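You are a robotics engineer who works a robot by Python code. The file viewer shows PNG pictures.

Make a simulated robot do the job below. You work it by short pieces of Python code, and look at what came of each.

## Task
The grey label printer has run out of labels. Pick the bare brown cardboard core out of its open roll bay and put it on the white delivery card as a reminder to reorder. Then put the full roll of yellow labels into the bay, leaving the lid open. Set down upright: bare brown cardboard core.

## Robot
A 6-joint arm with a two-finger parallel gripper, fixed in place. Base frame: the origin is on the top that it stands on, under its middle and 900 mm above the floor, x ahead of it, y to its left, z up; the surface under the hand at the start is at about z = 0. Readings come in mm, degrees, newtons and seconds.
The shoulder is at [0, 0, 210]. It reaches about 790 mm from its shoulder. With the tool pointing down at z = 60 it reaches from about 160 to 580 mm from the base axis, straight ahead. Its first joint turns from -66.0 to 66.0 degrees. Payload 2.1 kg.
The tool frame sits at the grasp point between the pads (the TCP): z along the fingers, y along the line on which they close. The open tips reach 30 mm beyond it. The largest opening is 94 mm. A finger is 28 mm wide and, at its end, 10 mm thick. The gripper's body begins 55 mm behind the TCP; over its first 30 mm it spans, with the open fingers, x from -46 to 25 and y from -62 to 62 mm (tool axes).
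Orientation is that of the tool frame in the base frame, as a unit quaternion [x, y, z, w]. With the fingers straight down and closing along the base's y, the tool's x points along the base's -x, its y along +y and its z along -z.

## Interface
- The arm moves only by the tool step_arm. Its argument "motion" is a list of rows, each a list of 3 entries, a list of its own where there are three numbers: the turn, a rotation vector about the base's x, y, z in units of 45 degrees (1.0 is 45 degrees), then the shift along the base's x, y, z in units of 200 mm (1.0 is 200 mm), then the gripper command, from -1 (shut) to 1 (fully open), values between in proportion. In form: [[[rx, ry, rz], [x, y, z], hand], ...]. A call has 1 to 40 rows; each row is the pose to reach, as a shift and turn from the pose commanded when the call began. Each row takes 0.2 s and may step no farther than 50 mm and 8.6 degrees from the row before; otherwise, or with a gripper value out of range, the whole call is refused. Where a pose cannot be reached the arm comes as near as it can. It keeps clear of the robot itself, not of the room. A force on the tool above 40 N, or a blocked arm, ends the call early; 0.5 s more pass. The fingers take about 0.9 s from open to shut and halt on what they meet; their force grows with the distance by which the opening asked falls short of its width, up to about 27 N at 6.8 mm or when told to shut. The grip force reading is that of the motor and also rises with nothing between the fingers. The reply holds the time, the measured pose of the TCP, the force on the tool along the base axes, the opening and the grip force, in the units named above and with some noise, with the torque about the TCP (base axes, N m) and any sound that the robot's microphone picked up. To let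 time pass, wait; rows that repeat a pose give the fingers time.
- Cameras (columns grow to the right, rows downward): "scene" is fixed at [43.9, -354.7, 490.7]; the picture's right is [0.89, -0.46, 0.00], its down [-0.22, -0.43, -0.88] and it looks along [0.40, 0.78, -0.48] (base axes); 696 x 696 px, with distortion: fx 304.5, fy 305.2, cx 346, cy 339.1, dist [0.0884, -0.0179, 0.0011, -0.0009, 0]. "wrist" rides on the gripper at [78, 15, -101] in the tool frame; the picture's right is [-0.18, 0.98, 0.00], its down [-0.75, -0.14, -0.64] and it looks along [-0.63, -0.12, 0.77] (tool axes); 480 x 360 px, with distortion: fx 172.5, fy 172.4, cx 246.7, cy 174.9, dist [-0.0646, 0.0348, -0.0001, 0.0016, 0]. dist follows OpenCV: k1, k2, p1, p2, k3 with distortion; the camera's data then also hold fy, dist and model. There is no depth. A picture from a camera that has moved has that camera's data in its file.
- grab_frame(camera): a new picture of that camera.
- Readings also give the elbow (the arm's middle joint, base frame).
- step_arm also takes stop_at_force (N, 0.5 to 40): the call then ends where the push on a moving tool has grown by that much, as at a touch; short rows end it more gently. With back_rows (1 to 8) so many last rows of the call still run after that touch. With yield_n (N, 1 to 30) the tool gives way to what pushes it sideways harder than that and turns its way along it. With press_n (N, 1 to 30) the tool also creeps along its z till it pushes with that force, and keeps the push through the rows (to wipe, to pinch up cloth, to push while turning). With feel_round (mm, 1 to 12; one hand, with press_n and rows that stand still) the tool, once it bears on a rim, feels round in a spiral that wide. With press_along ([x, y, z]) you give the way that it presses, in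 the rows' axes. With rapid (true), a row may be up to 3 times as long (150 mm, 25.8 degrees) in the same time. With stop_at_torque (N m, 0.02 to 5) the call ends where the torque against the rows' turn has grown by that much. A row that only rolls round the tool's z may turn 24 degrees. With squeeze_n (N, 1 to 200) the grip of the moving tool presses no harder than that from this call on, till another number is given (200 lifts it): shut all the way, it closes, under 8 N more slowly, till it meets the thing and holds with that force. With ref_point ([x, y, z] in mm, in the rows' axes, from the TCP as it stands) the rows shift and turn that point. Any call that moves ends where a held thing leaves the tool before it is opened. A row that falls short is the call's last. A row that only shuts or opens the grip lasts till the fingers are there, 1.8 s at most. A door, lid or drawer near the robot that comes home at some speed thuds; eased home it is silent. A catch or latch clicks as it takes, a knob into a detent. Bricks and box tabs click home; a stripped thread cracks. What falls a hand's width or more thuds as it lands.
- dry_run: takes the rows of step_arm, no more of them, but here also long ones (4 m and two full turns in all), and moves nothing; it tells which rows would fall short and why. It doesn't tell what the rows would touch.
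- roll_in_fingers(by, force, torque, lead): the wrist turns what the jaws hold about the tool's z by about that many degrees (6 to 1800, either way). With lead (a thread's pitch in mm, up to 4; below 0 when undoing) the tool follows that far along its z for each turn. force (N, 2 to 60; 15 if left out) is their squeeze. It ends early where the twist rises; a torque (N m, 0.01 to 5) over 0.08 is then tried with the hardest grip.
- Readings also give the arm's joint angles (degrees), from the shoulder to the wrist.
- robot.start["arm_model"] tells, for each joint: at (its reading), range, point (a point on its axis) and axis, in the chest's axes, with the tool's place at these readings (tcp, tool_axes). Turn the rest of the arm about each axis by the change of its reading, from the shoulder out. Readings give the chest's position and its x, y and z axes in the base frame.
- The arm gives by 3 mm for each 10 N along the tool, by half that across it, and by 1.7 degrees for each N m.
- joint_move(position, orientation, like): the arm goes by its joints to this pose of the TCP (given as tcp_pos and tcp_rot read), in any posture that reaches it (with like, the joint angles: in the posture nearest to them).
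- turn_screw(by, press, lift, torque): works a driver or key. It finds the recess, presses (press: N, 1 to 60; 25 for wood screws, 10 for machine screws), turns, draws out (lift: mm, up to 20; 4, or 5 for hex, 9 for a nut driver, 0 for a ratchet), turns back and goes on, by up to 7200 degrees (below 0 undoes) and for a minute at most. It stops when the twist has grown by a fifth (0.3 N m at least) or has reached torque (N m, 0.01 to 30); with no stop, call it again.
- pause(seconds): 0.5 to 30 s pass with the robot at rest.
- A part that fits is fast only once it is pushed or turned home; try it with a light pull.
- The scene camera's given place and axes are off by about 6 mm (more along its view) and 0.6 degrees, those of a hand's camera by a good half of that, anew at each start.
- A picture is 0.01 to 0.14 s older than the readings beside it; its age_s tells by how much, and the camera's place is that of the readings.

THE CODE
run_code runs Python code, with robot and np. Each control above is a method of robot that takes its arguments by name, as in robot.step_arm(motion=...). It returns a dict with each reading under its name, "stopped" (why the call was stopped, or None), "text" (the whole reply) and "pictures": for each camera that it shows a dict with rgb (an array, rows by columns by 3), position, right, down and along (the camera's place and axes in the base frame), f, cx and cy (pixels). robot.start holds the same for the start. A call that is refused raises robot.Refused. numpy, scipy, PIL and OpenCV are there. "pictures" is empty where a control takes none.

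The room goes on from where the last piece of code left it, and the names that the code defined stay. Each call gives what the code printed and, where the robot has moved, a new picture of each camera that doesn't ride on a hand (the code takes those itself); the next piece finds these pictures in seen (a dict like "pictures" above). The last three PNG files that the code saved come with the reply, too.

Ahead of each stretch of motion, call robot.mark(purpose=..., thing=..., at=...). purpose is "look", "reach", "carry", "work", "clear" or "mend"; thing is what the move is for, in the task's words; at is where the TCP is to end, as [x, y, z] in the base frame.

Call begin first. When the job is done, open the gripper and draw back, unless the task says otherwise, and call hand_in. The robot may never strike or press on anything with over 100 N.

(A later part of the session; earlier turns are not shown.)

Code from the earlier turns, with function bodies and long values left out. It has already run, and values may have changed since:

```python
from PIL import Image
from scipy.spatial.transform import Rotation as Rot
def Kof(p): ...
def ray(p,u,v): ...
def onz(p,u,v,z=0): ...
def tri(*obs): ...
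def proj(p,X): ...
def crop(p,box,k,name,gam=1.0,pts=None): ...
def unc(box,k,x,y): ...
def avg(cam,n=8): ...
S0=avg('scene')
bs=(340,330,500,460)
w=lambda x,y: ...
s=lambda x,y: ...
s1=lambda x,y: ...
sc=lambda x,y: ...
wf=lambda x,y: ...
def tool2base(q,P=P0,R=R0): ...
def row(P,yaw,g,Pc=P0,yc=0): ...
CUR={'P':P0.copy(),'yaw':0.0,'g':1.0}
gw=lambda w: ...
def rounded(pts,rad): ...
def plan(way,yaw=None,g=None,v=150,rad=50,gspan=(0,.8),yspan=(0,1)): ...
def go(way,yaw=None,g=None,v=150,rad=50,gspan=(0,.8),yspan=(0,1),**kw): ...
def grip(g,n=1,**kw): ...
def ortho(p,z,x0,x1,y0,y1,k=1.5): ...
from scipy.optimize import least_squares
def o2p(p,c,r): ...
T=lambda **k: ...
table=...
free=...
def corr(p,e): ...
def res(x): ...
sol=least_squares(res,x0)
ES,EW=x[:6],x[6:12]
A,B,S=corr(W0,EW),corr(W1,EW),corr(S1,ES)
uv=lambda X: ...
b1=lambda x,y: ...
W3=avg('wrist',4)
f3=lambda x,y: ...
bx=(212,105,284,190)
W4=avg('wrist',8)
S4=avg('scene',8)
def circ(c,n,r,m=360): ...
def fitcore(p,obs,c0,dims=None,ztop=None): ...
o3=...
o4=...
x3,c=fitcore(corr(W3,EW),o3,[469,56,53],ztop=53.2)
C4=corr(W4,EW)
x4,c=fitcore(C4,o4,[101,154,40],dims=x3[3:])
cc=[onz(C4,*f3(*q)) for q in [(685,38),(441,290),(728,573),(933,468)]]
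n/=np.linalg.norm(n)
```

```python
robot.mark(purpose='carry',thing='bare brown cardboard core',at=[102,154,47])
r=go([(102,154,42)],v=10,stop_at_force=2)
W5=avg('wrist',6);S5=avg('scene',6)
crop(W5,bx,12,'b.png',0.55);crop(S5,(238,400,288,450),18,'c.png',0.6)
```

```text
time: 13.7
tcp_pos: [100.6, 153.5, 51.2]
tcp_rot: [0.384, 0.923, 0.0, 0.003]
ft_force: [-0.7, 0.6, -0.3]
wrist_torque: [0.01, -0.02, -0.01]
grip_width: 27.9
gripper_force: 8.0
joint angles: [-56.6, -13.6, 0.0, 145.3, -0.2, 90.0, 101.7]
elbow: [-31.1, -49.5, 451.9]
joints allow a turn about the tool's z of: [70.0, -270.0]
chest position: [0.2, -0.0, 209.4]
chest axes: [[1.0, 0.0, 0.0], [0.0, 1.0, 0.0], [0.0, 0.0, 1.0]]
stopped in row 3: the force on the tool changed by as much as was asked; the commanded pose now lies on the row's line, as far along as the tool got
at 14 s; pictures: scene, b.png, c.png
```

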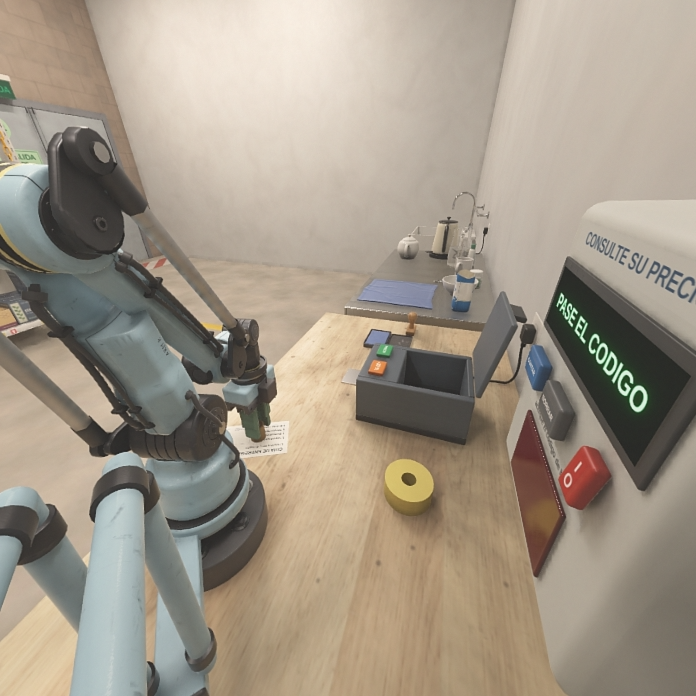

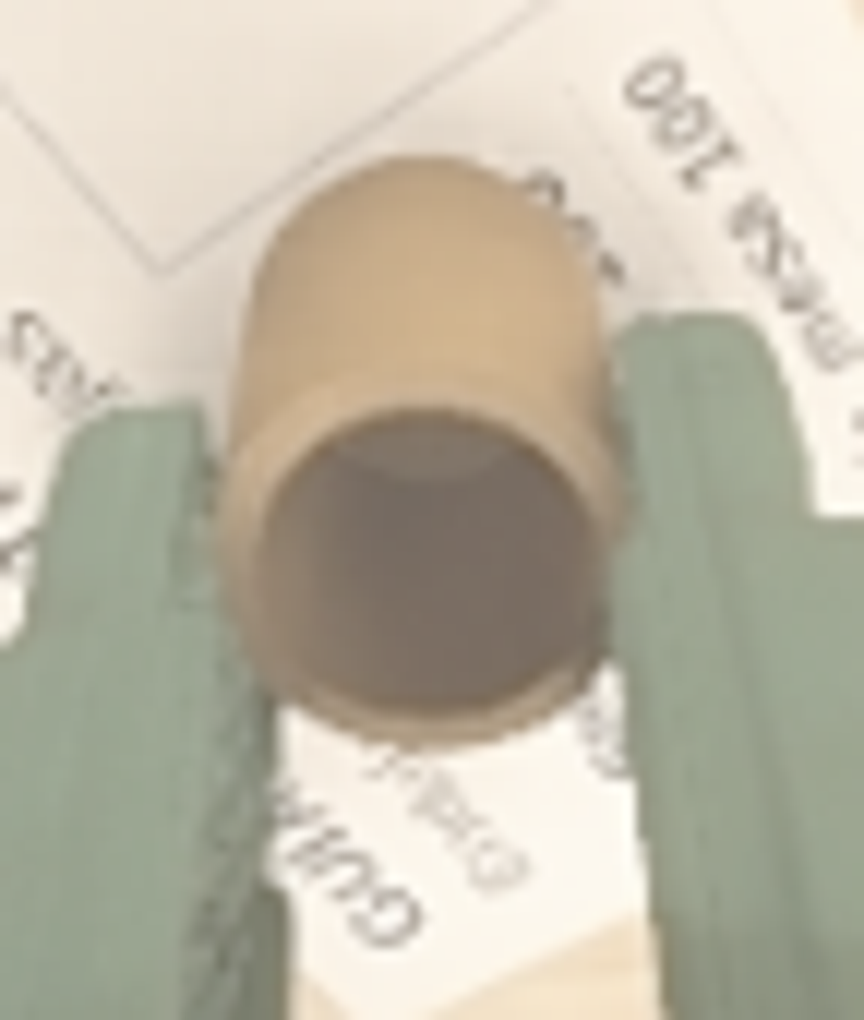

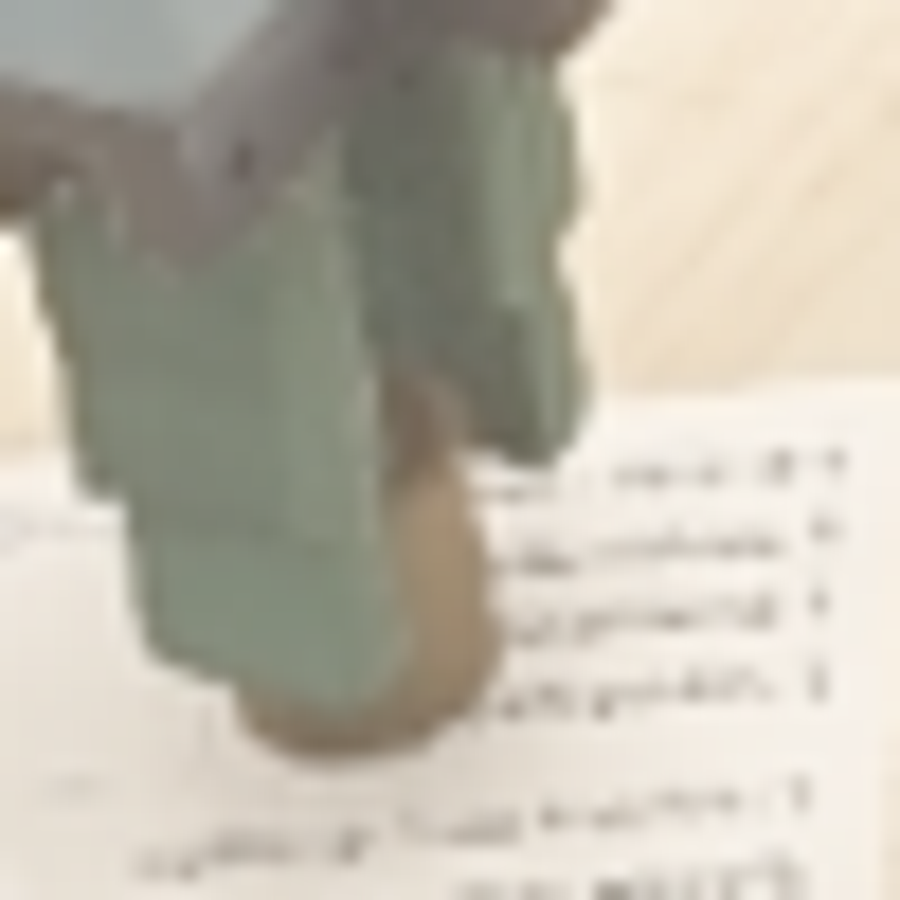

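```python
C5=corr(W5,EW)
cb=(238,400,288,450)
for z in (0,1):
    print(z,[onz(C5,*unc(bx,12,162,276),z).round(1)],[onz(C4,*unc(bx,12,158,272),z).round(1)])
# foot circle from each camera as function of height
def fitc(P,r):
    return least_squares(lambda c:np.linalg.norm(P[:,:2]-c,axis=1)-r,[101,155]).x.round(1)
for z in (0,2,4,6,8,10):
    a=fitc(np.array([onz(C5,*unc(bx,12,*q),z) for q in o4['bo']]),15.2)
    b=fitc(np.array([onz(S,*unc(cb,18,*q),z) for q in [(238,700),(275,745),(340,762),(420,750),(478,700),(502,630)]]),15.2)
    print(z,a,b,uv(np.r_[a,0]-[100.8,153.5,0]),uv(np.r_[b,0]-[100.8,153.5,0]))
S5c=corr(S5,ES)
Image.fromarray(np.hstack([ortho(S5c,0,0,200,70,240,4),ortho(C5,0,0,200,70,240,4)])).save('a.png')
Rt=Rot.from_quat([0.384,0.923,0,0.003])
crop(S5,cb,18,'c.png',0.6,proj(S,tool2base([[x,y,30] for x in(-14,14) for y in(-24,-14,14,24)],np.array([100.7,153.5,51.2]),Rt)))
```

```text
0 [array([ 82.2, 149.7,   0. ])] [array([ 81.6, 149.6,   0. ])]
1 [array([ 82.1, 150.2,   1. ])] [array([ 81.4, 150. ,   1. ])]
0 [102.5 156.2] [103.9 159.9] [-0.7  3.1  0. ] [-2.3  6.7  0. ]
2 [102.1 156.8] [103.7 157.9] [-1.4  3.3  0. ] [-1.1  5.2  0. ]
4 [101.6 157.4] [103.5 155.9] [-2.2  3.3  0. ] [0.2 3.6 0. ]
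6 [101.2 158.1] [103.3 153.9] [-3.   3.5  0. ] [1.5 2.1 0. ]
8 [100.8 158.7] [103.1 151.8] [-3.7  3.7  0. ] [2.8 0.4 0. ]
10 [100.4 159.3] [102.9 149.8] [-4.4  3.8  0. ] [ 4.1 -1.1  0. ]
at 14 s; pictures: a.png, c.png
```

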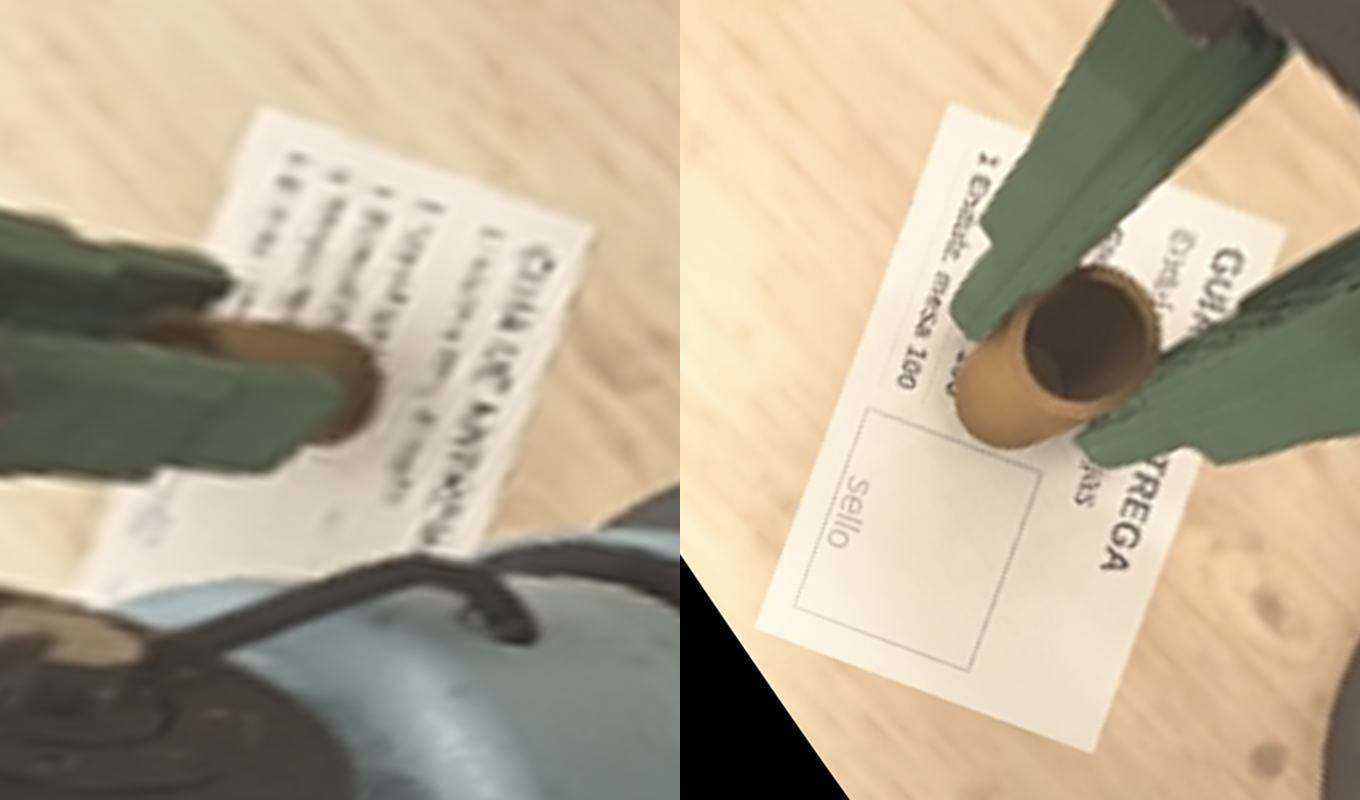

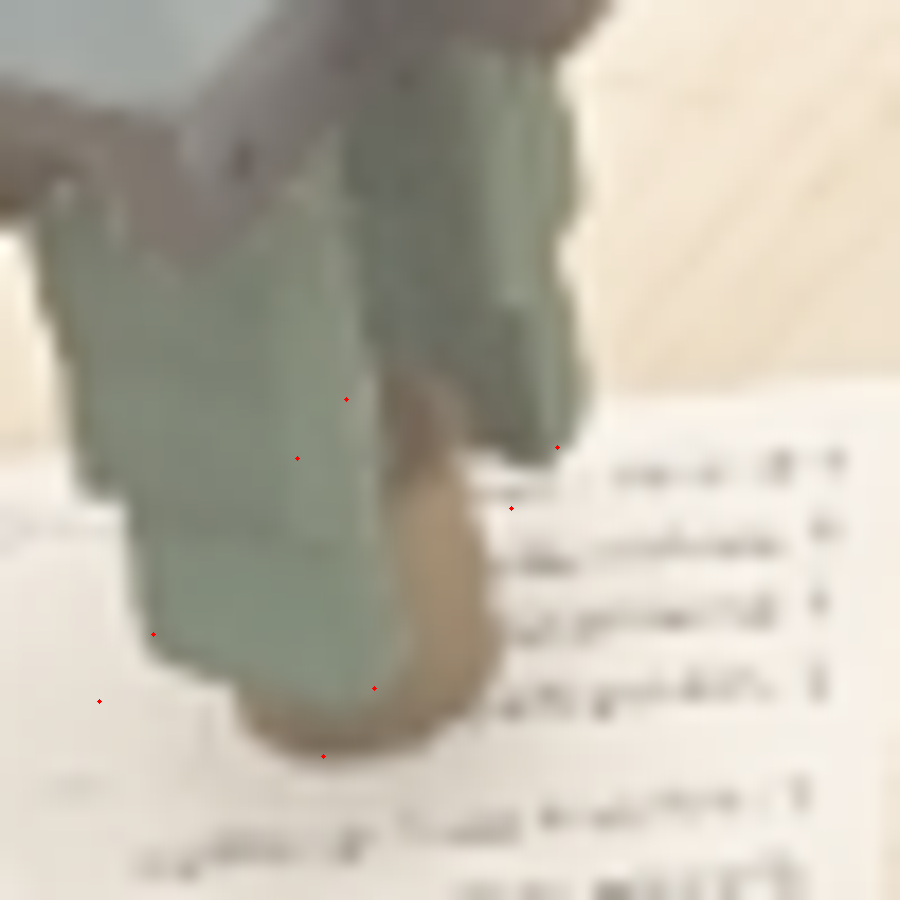

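```python
CUR['P']=np.array([101.6,153.8,51.0])
robot.mark(purpose='clear',thing='bare brown cardboard core',at=[101,154,51])
r=grip(gw(54))
W6=avg('wrist',3);crop(W6,(140,60,350,220),5,'a.png',1)
if r['grip_width']>48:
    robot.mark(purpose='reach',thing='full roll of yellow labels',at=[300,-87,82])
    r=go([(102,154,120),(195,62,125),(300,-87,122),(300,-87,82)],g=1,v=170,rad=[35,60,30],gspan=(.12,.7),squeeze_n=200)
    W7=avg('wrist',6);crop(W7,(0,0,480,360),3,'b.png',1)
```

```text
time: 14.4
tcp_pos: [100.6, 153.4, 51.2]
tcp_rot: [0.384, 0.923, 0.0, 0.003]
ft_force: [-0.6, 0.3, -0.2]
mean force: [-0.01, -0.12, -0.02]
wrist_torque: [0.03, -0.02, 0.01]
grip_width: 53.6
gripper_force: 0.0
joint angles: [-56.6, -13.6, 0.0, 145.3, -0.2, 90.0, 101.7]
elbow: [-31.1, -49.5, 451.9]
joints allow a turn about the tool's z of: [70.0, -270.0]
chest position: [0.2, -0.0, 209.4]
chest axes: [[1.0, 0.0, 0.0], [0.0, 1.0, 0.0], [0.0, 0.0, 1.0]]
time: 17.7
tcp_pos: [301.4, -87.0, 81.9]
tcp_rot: [0.38, 0.925, 0.0, 0.001]
ft_force: [-0.4, 0.7, 0.4]
wrist_torque: [0.02, 0.01, 0.01]
grip_width: 91.5
gripper_force: 0.0
joint angles: [16.0, 8.9, 0.0, 135.8, -0.1, 89.8, 28.7]
elbow: [36.6, -11.1, 456.7]
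joints allow a turn about the tool's z of: [140.0, -200.0]
chest position: [0.2, -0.0, 209.4]
chest axes: [[1.0, 0.0, 0.0], [0.0, 1.0, 0.0], [0.0, 0.0, 1.0]]
at 18 s; pictures: scene, a.png, b.png
```

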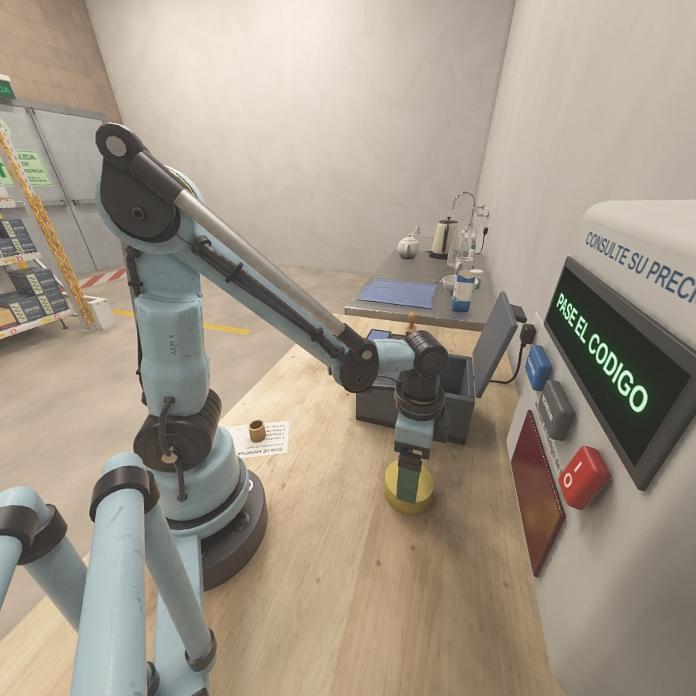

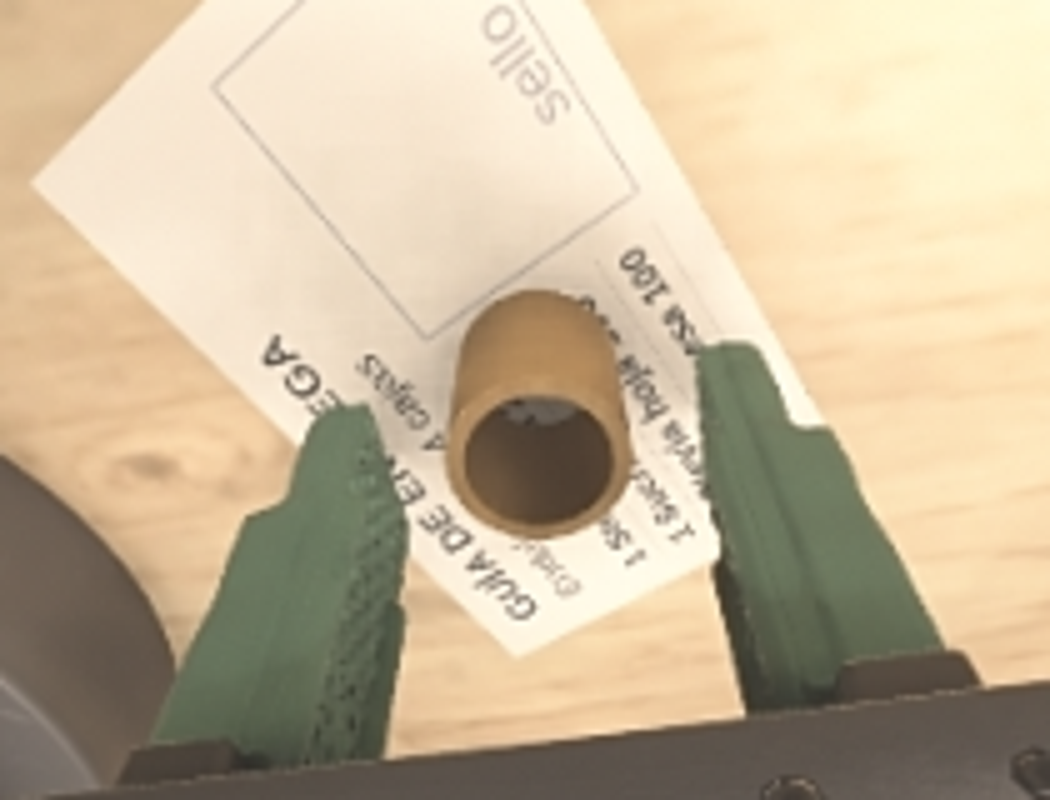

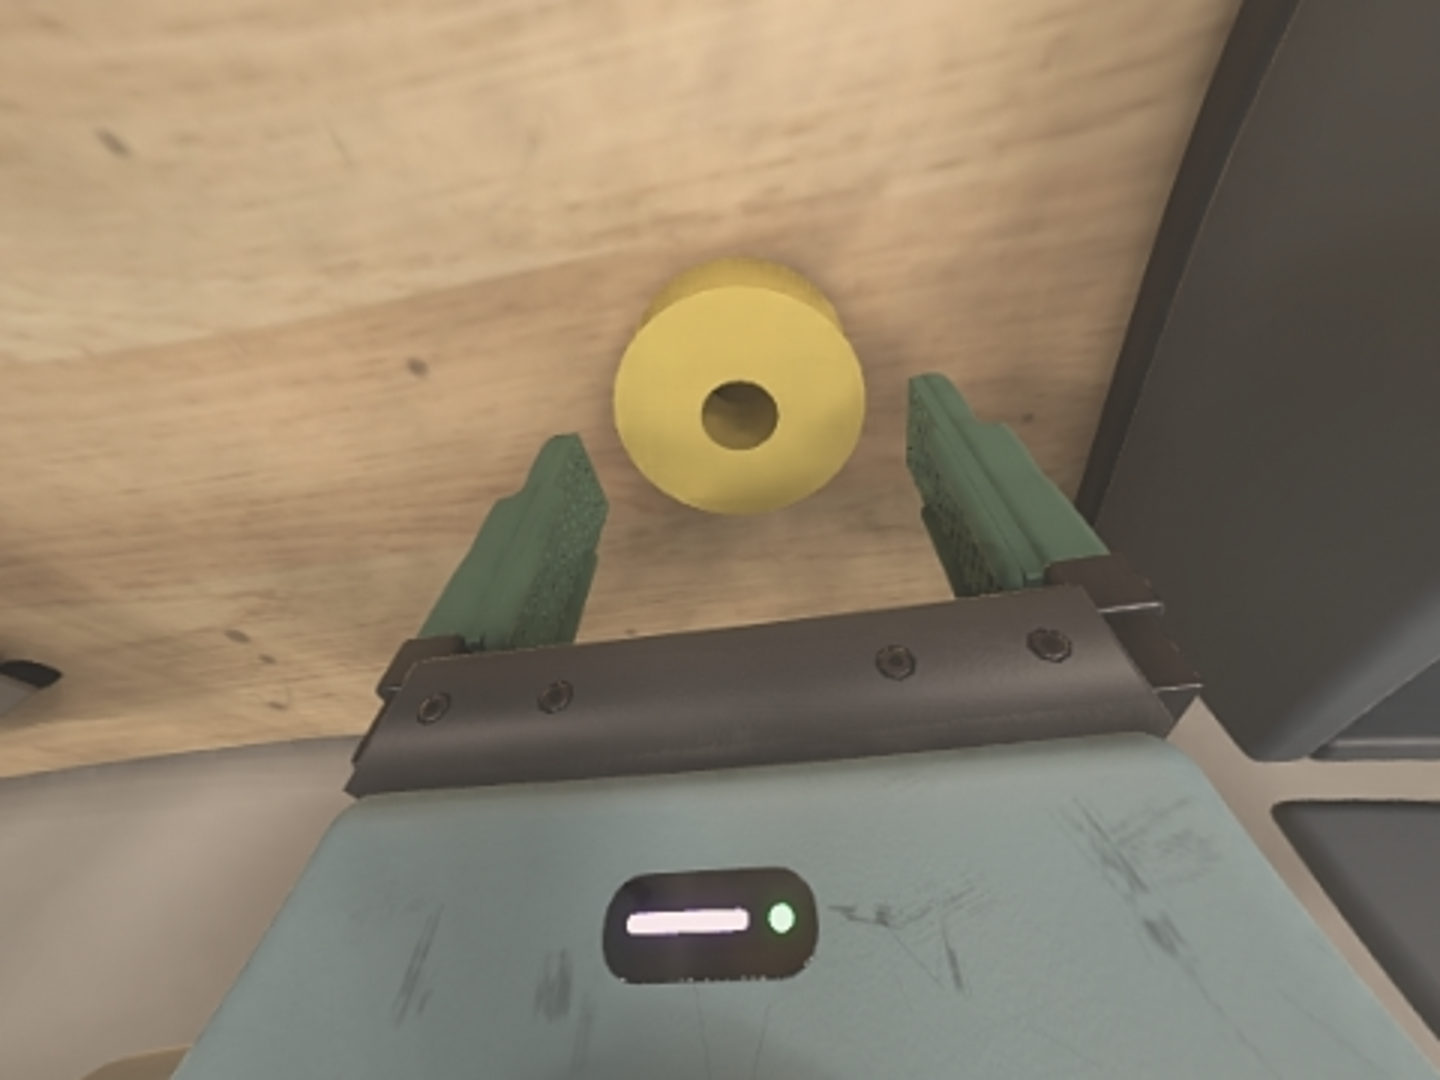

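```python
C7=corr(W7,EW)
print(tri((A,*free['roll']['A']),(B,*free['roll']['B']),(C7,*f3(740,415))))
P7=np.array([301.4,-87,0])
pts=np.array([onz(C7,*f3(*q),34.5) for q in [(614,400),(865,400),(740,514),(740,287),(650,480),(830,478)]])
s_=least_squares(lambda c:np.linalg.norm(pts[:,:2]-c[:2],axis=1)-c[2],[300,-87,40]).x;print(s_,uv(np.r_[s_[:2],0]-P7),uv(onz(C7,*f3(740,415),34.5)-P7))
for q in [(578,434),(909,379),(608,503),(908,460)]: print(uv(onz(C7,*f3(*q),51.9)-P7))
for n_,X in zip(free,sol.x[12+2*len(table):].reshape(-1,3)): print(n_,uv(X))
```

```text
(array([302.3, -85.2,  35.2]), [0.8, 0.2, 0.9])
[303.59562418 -86.28778167  39.795636  ] [1.  2.1 0. ] [ 0.4  2.4 34.5]
[-11.5 -43.3  51.9]
[-11.2  51.   51.9]
[ 14.3 -43.3  51.9]
[15.2 51.2 51.9]
roll [274.1 152.4  33.8]
core [291.7 372.   53.2]
bayFN [225.5 304.5 114.5]
bayFF [226.6 441.4 113.1]
bayBF [359.2 440.4 112.7]
bayBN [360.7 305.1 111.7]
orange [176.9 334.9 121.9]
green [176.9 410.9 121.8]
at 18 s; pictures: none, as the robot has not moved
```

```python
robot.mark(purpose='reach',thing='full roll of yellow labels',at=[300,-87,38])
r=go([(299.5,-87.3,38)],v=70)
if not r['stopped']:
    r=grip(-1)
W8=avg('wrist',6);crop(W8,(0,0,480,360),3,'b.png',1)
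rows,Ps,_,_=plan([(300,-87,205),(469,55,205),(469,55,170)],v=140,rad=[90,30]);print(np.array([uv(p) for p in Ps]));print(robot.dry_run(motion=rows)['text'])
```

```text
time: 19.2
tcp_pos: [301.1, -85.5, 37.4]
tcp_rot: [0.38, 0.925, 0.0, 0.001]
ft_force: [-0.2, -0.2, -0.4]
wrist_torque: [-0.01, -0.01, 0.02]
grip_width: 91.5
gripper_force: 0.1
joint angles: [16.1, 18.8, 0.0, 148.3, 0.0, 89.8, 28.7]
elbow: [79.2, -17.8, 444.9]
joints allow a turn about the tool's z of: [140.0, -200.0]
chest position: [0.2, -0.0, 209.4]
chest axes: [[1.0, 0.0, 0.0], [0.0, 1.0, 0.0], [0.0, 0.0, 1.0]]
time: 20.5
tcp_pos: [301.0, -85.7, 37.6]
tcp_rot: [0.381, 0.925, 0.0, 0.001]
ft_force: [0.0, -0.8, 0.8]
mean force: [-0.12, -0.18, 0.5]
wrist_torque: [0.01, 0.01, 0.01]
grip_width: 78.2
gripper_force: 26.7
joint angles: [16.1, 18.7, 0.0, 148.3, -0.1, 89.8, 28.7]
elbow: [79.2, -17.8, 444.9]
joints allow a turn about the tool's z of: [140.0, -200.0]
chest position: [0.2, -0.0, 209.4]
chest axes: [[1.0, 0.0, 0.0], [0.0, 1.0, 0.0], [0.0, 0.0, 1.0]]
[[273.5 150.1  45. ]
 [273.5 150.1  64.3]
 [273.6 150.2  90.6]
 [273.6 150.4 117.9]
 [273.9 153.5 144.9]
 [274.7 163.3 170.1]
 [276.3 181.8 189.8]
 [278.5 206.4 201. ]
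 [280.8 233.2 204.8]
 [283.2 260.3 205. ]
 [285.5 287.4 205. ]
 [287.9 314.6 205. ]
 [290.2 341.7 205. ]
 [292.3 365.  195.2]
 [292.7 370.5 177. ]
 [292.7 370.5 170. ]]
every row is in reach
at 21 s; pictures: scene, b.png
```

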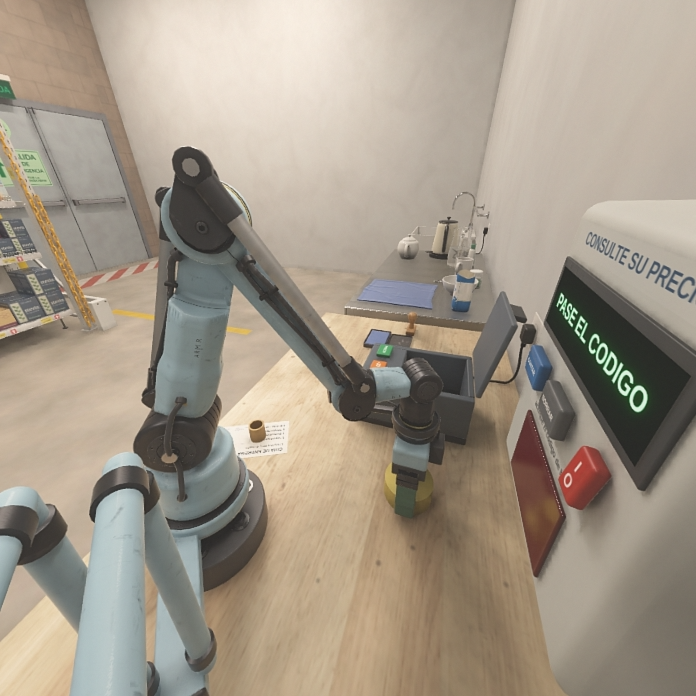

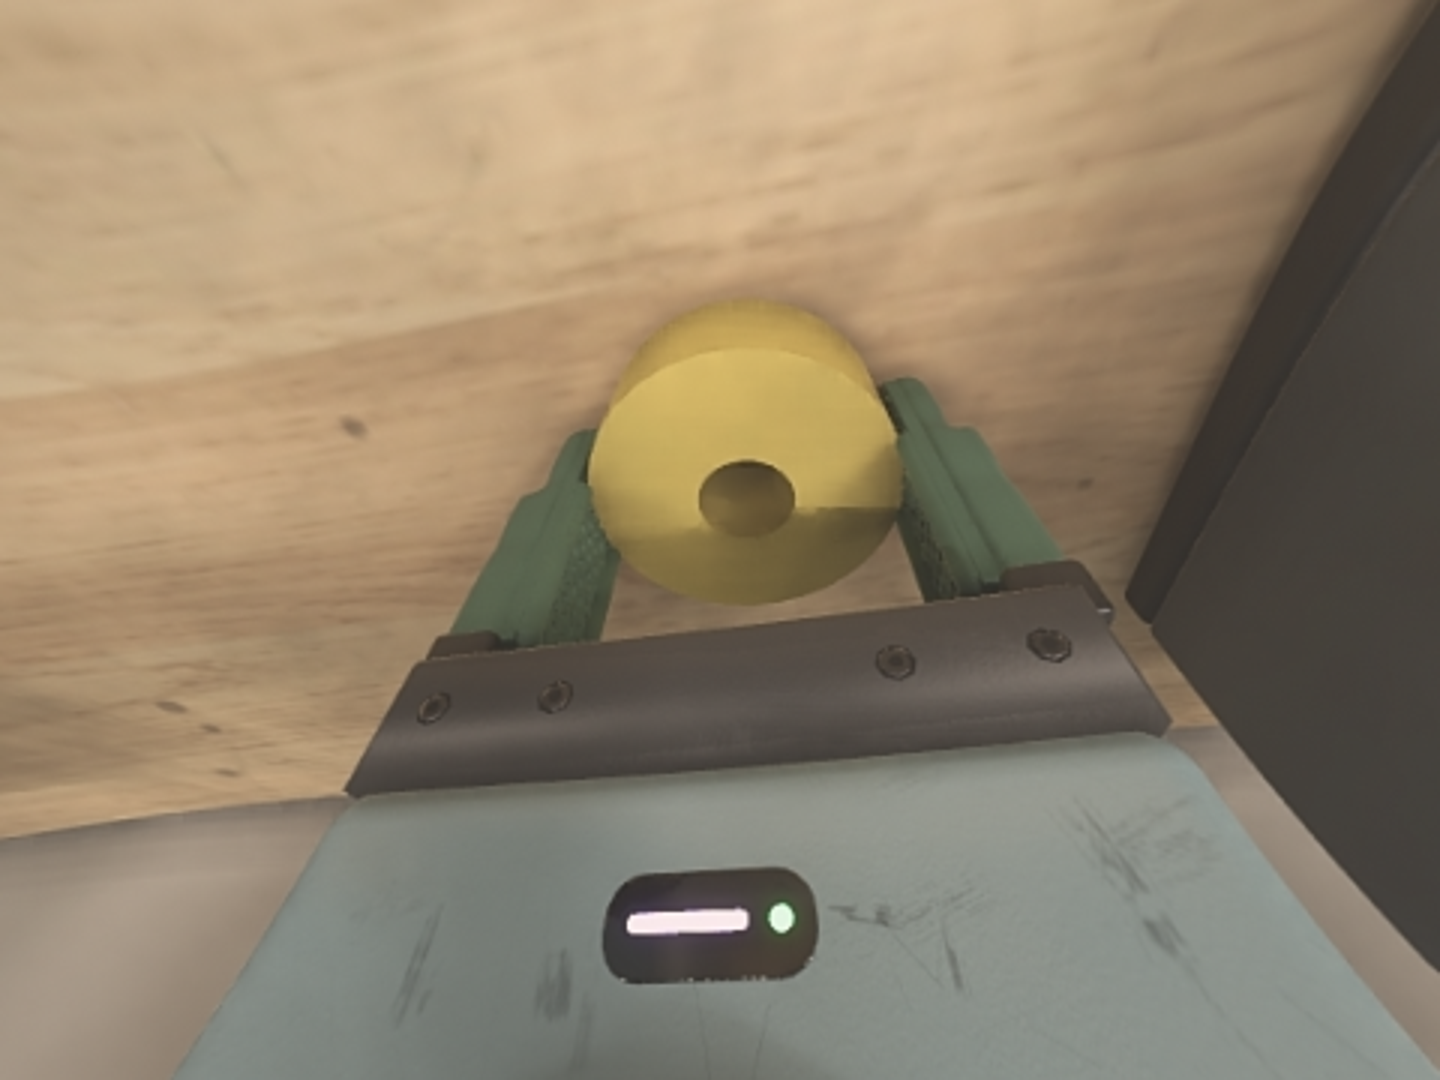

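```python
robot.mark(purpose='carry',thing='full roll of yellow labels',at=[469,55,168])
r=go([(300,-87,205),(469,55,205),(469,55,168)],v=130,rad=[90,30])
W9=avg('wrist',6);crop(W9,(0,0,480,360),3,'b.png',0.8)
```

```text
time: 24.4
tcp_pos: [470.9, 55.5, 169.3]
tcp_rot: [0.381, 0.925, 0.0, 0.001]
ft_force: [-0.6, 0.5, -0.5]
wrist_torque: [0.01, -0.04, 0.05]
grip_width: 78.2
gripper_force: 26.6
joint angles: [-6.8, 31.6, 0.0, 103.4, -0.1, 89.8, 51.5]
elbow: [130.5, 16.5, 424.4]
joints allow a turn about the tool's z of: [120.0, -220.0]
chest position: [0.2, -0.0, 209.4]
chest axes: [[1.0, 0.0, 0.0], [0.0, 1.0, 0.0], [0.0, 0.0, 1.0]]
at 24 s; pictures: scene, b.png
```

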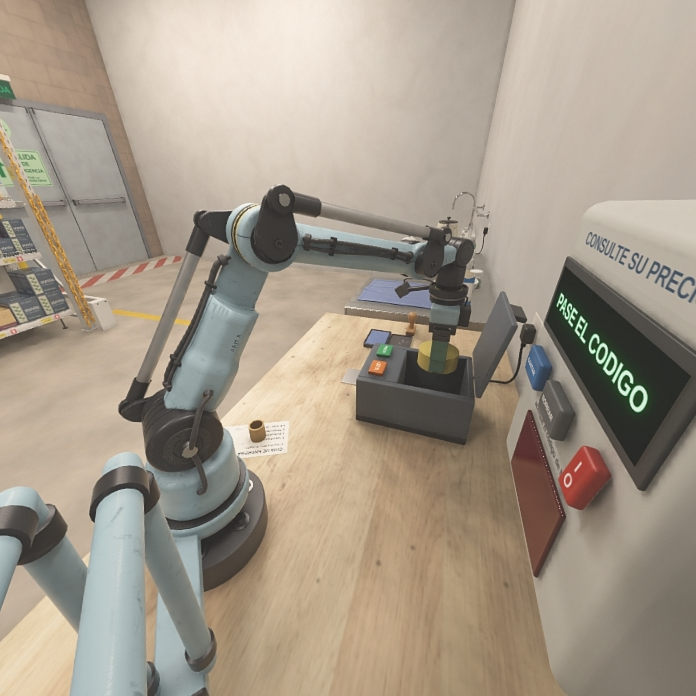

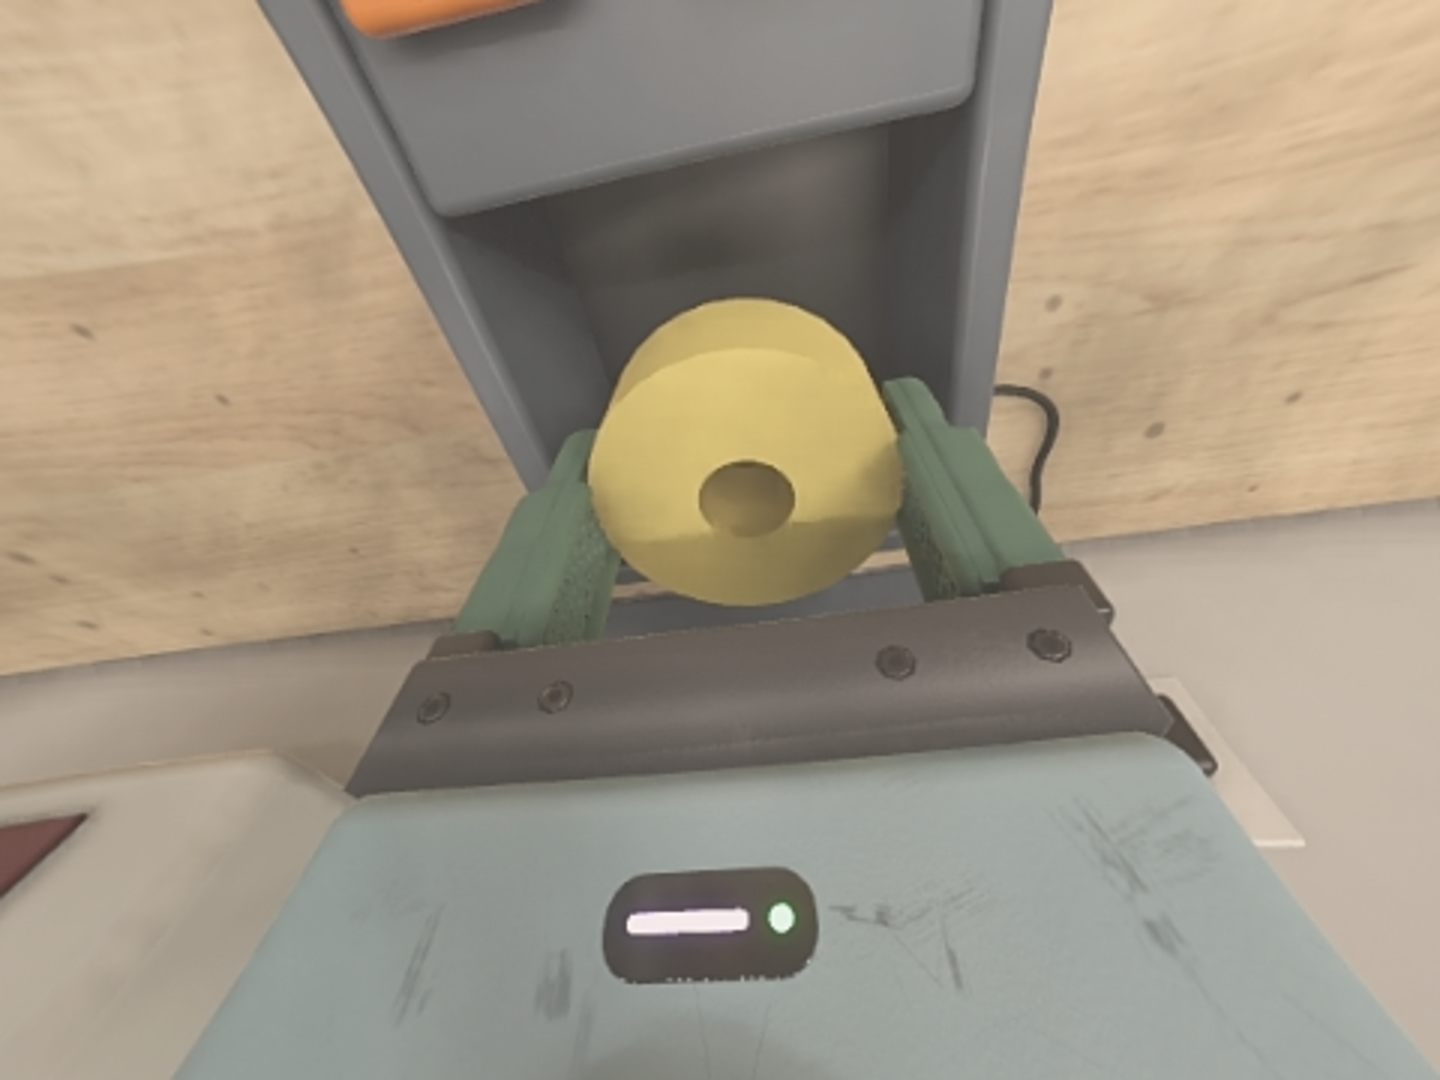

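```python
robot.mark(purpose='carry',thing='full roll of yellow labels',at=[469,55,56])
r=go([(467.5,54,64)],v=90)
if not r['stopped']:
    r=go([(467.5,54,49)],v=14,stop_at_force=4)
W10=avg('wrist',6);crop(W10,(0,0,480,360),3,'b.png',0.8)
S10=avg('scene',4);crop(S10,bs,7,'c.png',0.7)
```

```text
time: 26.3
tcp_pos: [469.4, 53.8, 64.5]
tcp_rot: [0.381, 0.925, 0.0, 0.001]
ft_force: [-0.1, 0.2, -1.0]
wrist_torque: [0.01, -0.01, 0.02]
grip_width: 78.2
gripper_force: 26.9
joint angles: [-6.6, 40.8, 0.0, 123.9, -0.1, 89.8, 51.3]
elbow: [162.4, 18.7, 398.7]
joints allow a turn about the tool's z of: [120.0, -220.0]
chest position: [0.2, -0.0, 209.4]
chest axes: [[1.0, 0.0, 0.0], [0.0, 1.0, 0.0], [0.0, 0.0, 1.0]]
time: 27.8
tcp_pos: [467.6, 53.5, 58.5]
tcp_rot: [0.381, 0.925, 0.0, 0.001]
ft_force: [0.0, 0.8, 0.4]
wrist_torque: [-0.04, 0.04, -0.04]
grip_width: 78.2
gripper_force: 27.0
joint angles: [-6.6, 41.6, 0.0, 124.9, -0.1, 89.8, 51.3]
elbow: [163.6, 19.7, 397.5]
joints allow a turn about the tool's z of: [120.0, -220.0]
chest position: [0.2, -0.0, 209.4]
chest axes: [[1.0, 0.0, 0.0], [0.0, 1.0, 0.0], [0.0, 0.0, 1.0]]
stopped in row 5: the force on the tool changed by as much as was asked; the commanded pose now lies on the row's line, as far along as the tool got
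at 28 s; pictures: scene, b.png, c.png
```

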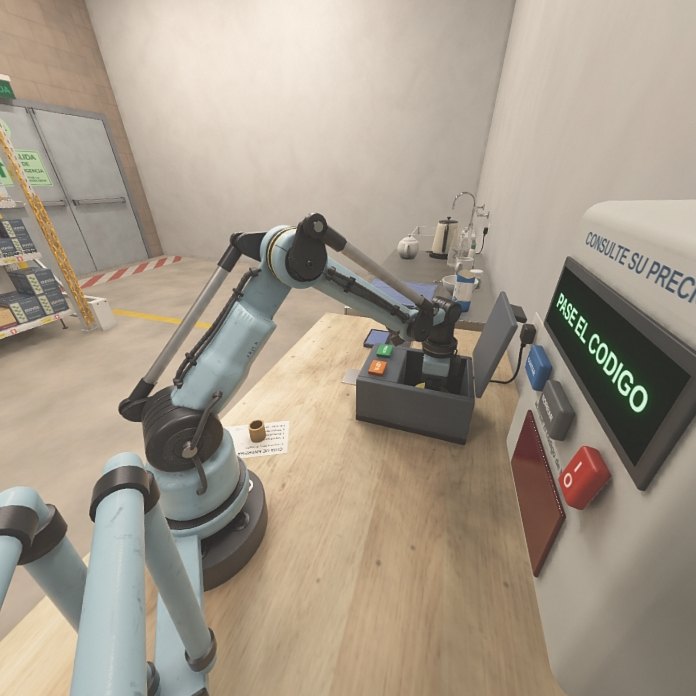

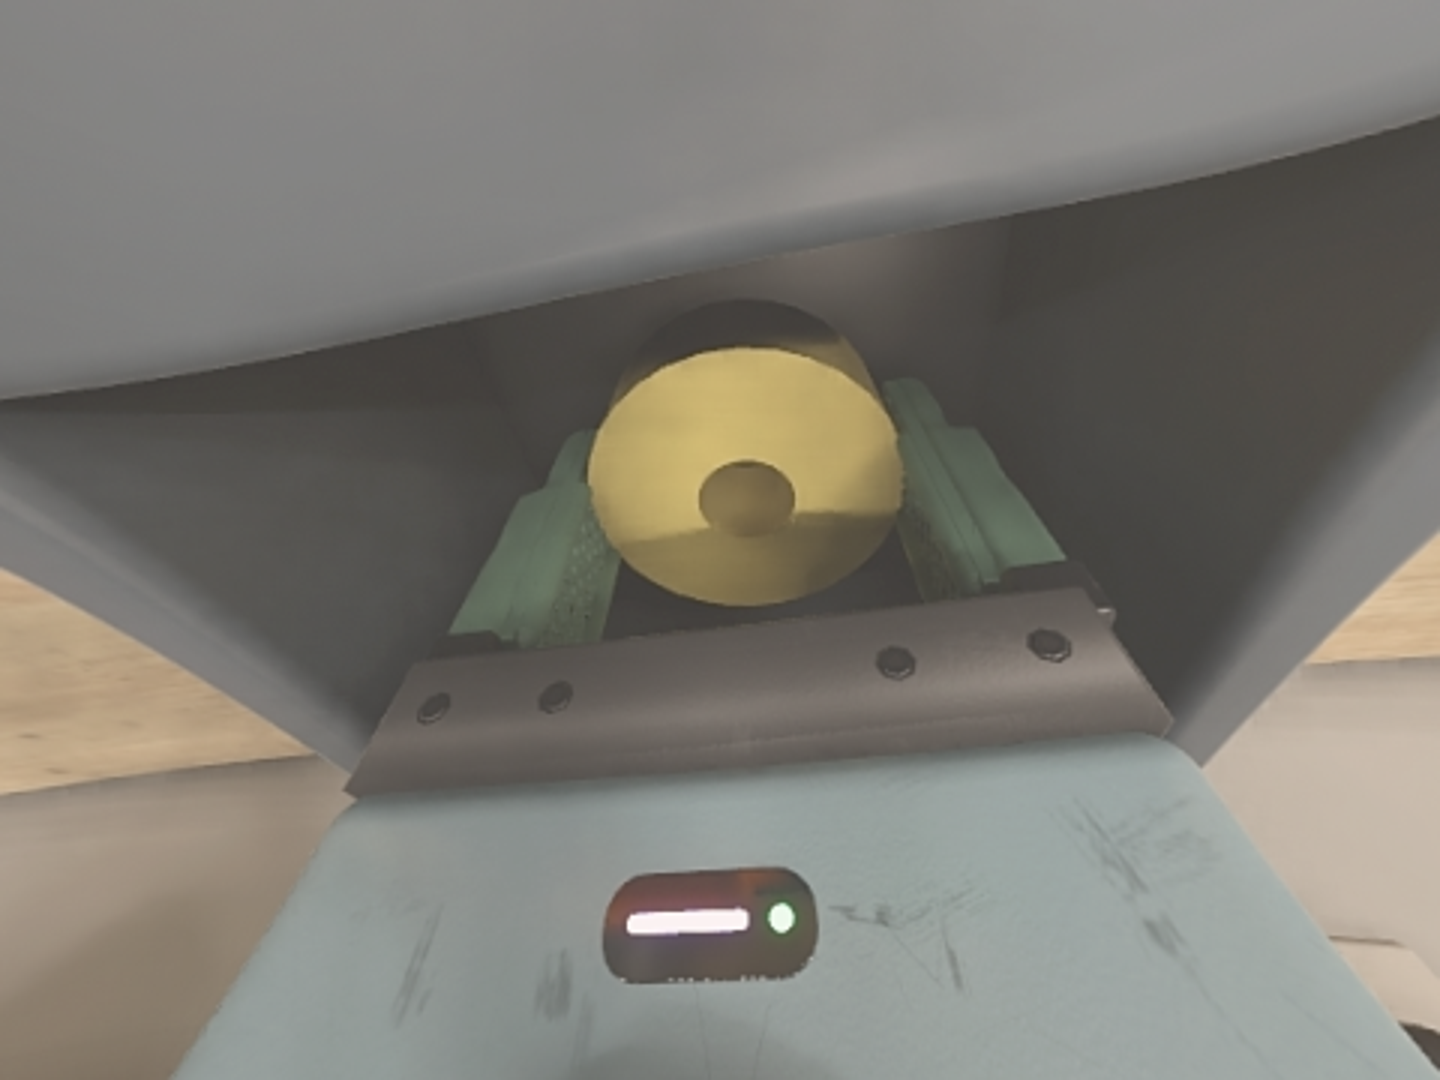

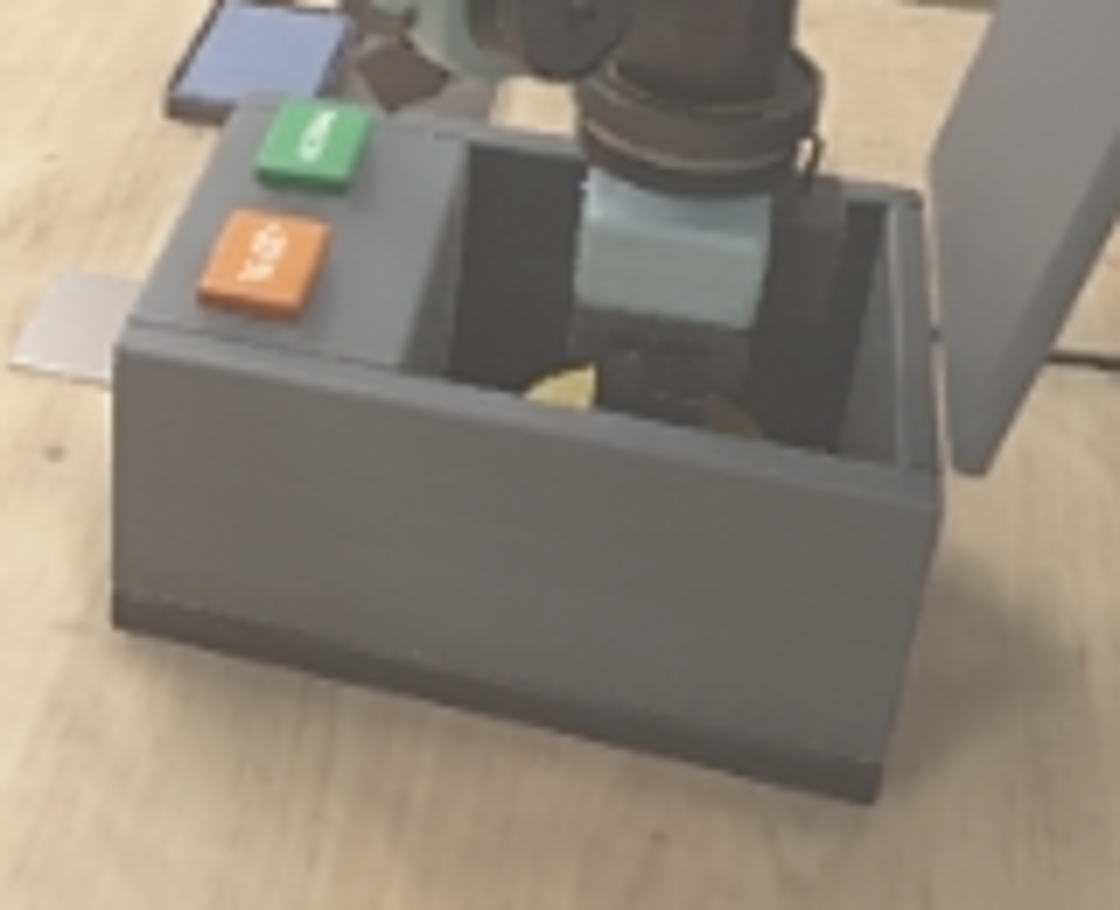

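```python
robot.mark(purpose='clear',thing='full roll of yellow labels',at=[440,78,250])
r=grip(gw(89))
if r['grip_width']>85:
    r=go([(468,54,205),(440,78,250)],g=1,v=130,rad=35,gspan=(.7,.75))
W11=avg('wrist',6);crop(W11,(0,0,480,360),3,'b.png',0.8)
S11=avg('scene',6)
Image.fromarray(np.vstack([S0['rgb'][285:475,220:540],S11['rgb'][285:475,220:540]])).resize((1120,1330),Image.BICUBIC).save('c.png')
```

```text
time: 28.8
tcp_pos: [467.6, 53.5, 58.5]
tcp_rot: [0.381, 0.925, 0.0, 0.001]
ft_force: [-0.1, 0.4, 0.4]
mean force: [0.27, 0.06, -0.09]
wrist_torque: [0.0, 0.0, 0.0]
grip_width: 89.2
gripper_force: 0.1
joint angles: [-6.6, 41.6, 0.0, 124.9, -0.1, 89.8, 51.3]
elbow: [163.6, 19.7, 397.5]
joints allow a turn about the tool's z of: [120.0, -220.0]
chest position: [0.2, -0.0, 209.4]
chest axes: [[1.0, 0.0, 0.0], [0.0, 1.0, 0.0], [0.0, 0.0, 1.0]]
time: 31.2
tcp_pos: [440.4, 80.1, 249.5]
tcp_rot: [0.381, 0.925, 0.0, 0.001]
ft_force: [0.0, -0.8, 0.9]
wrist_torque: [-0.01, -0.03, 0.01]
grip_width: 94.1
gripper_force: 0.2
joint angles: [-10.3, 23.0, 0.0, 88.7, -0.2, 89.8, 55.1]
elbow: [98.8, 16.0, 436.9]
joints allow a turn about the tool's z of: [110.0, -220.0]
chest position: [0.2, -0.0, 209.4]
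chest axes: [[1.0, 0.0, 0.0], [0.0, 1.0, 0.0], [0.0, 0.0, 1.0]]
at 31 s; pictures: scene, b.png, c.png
```

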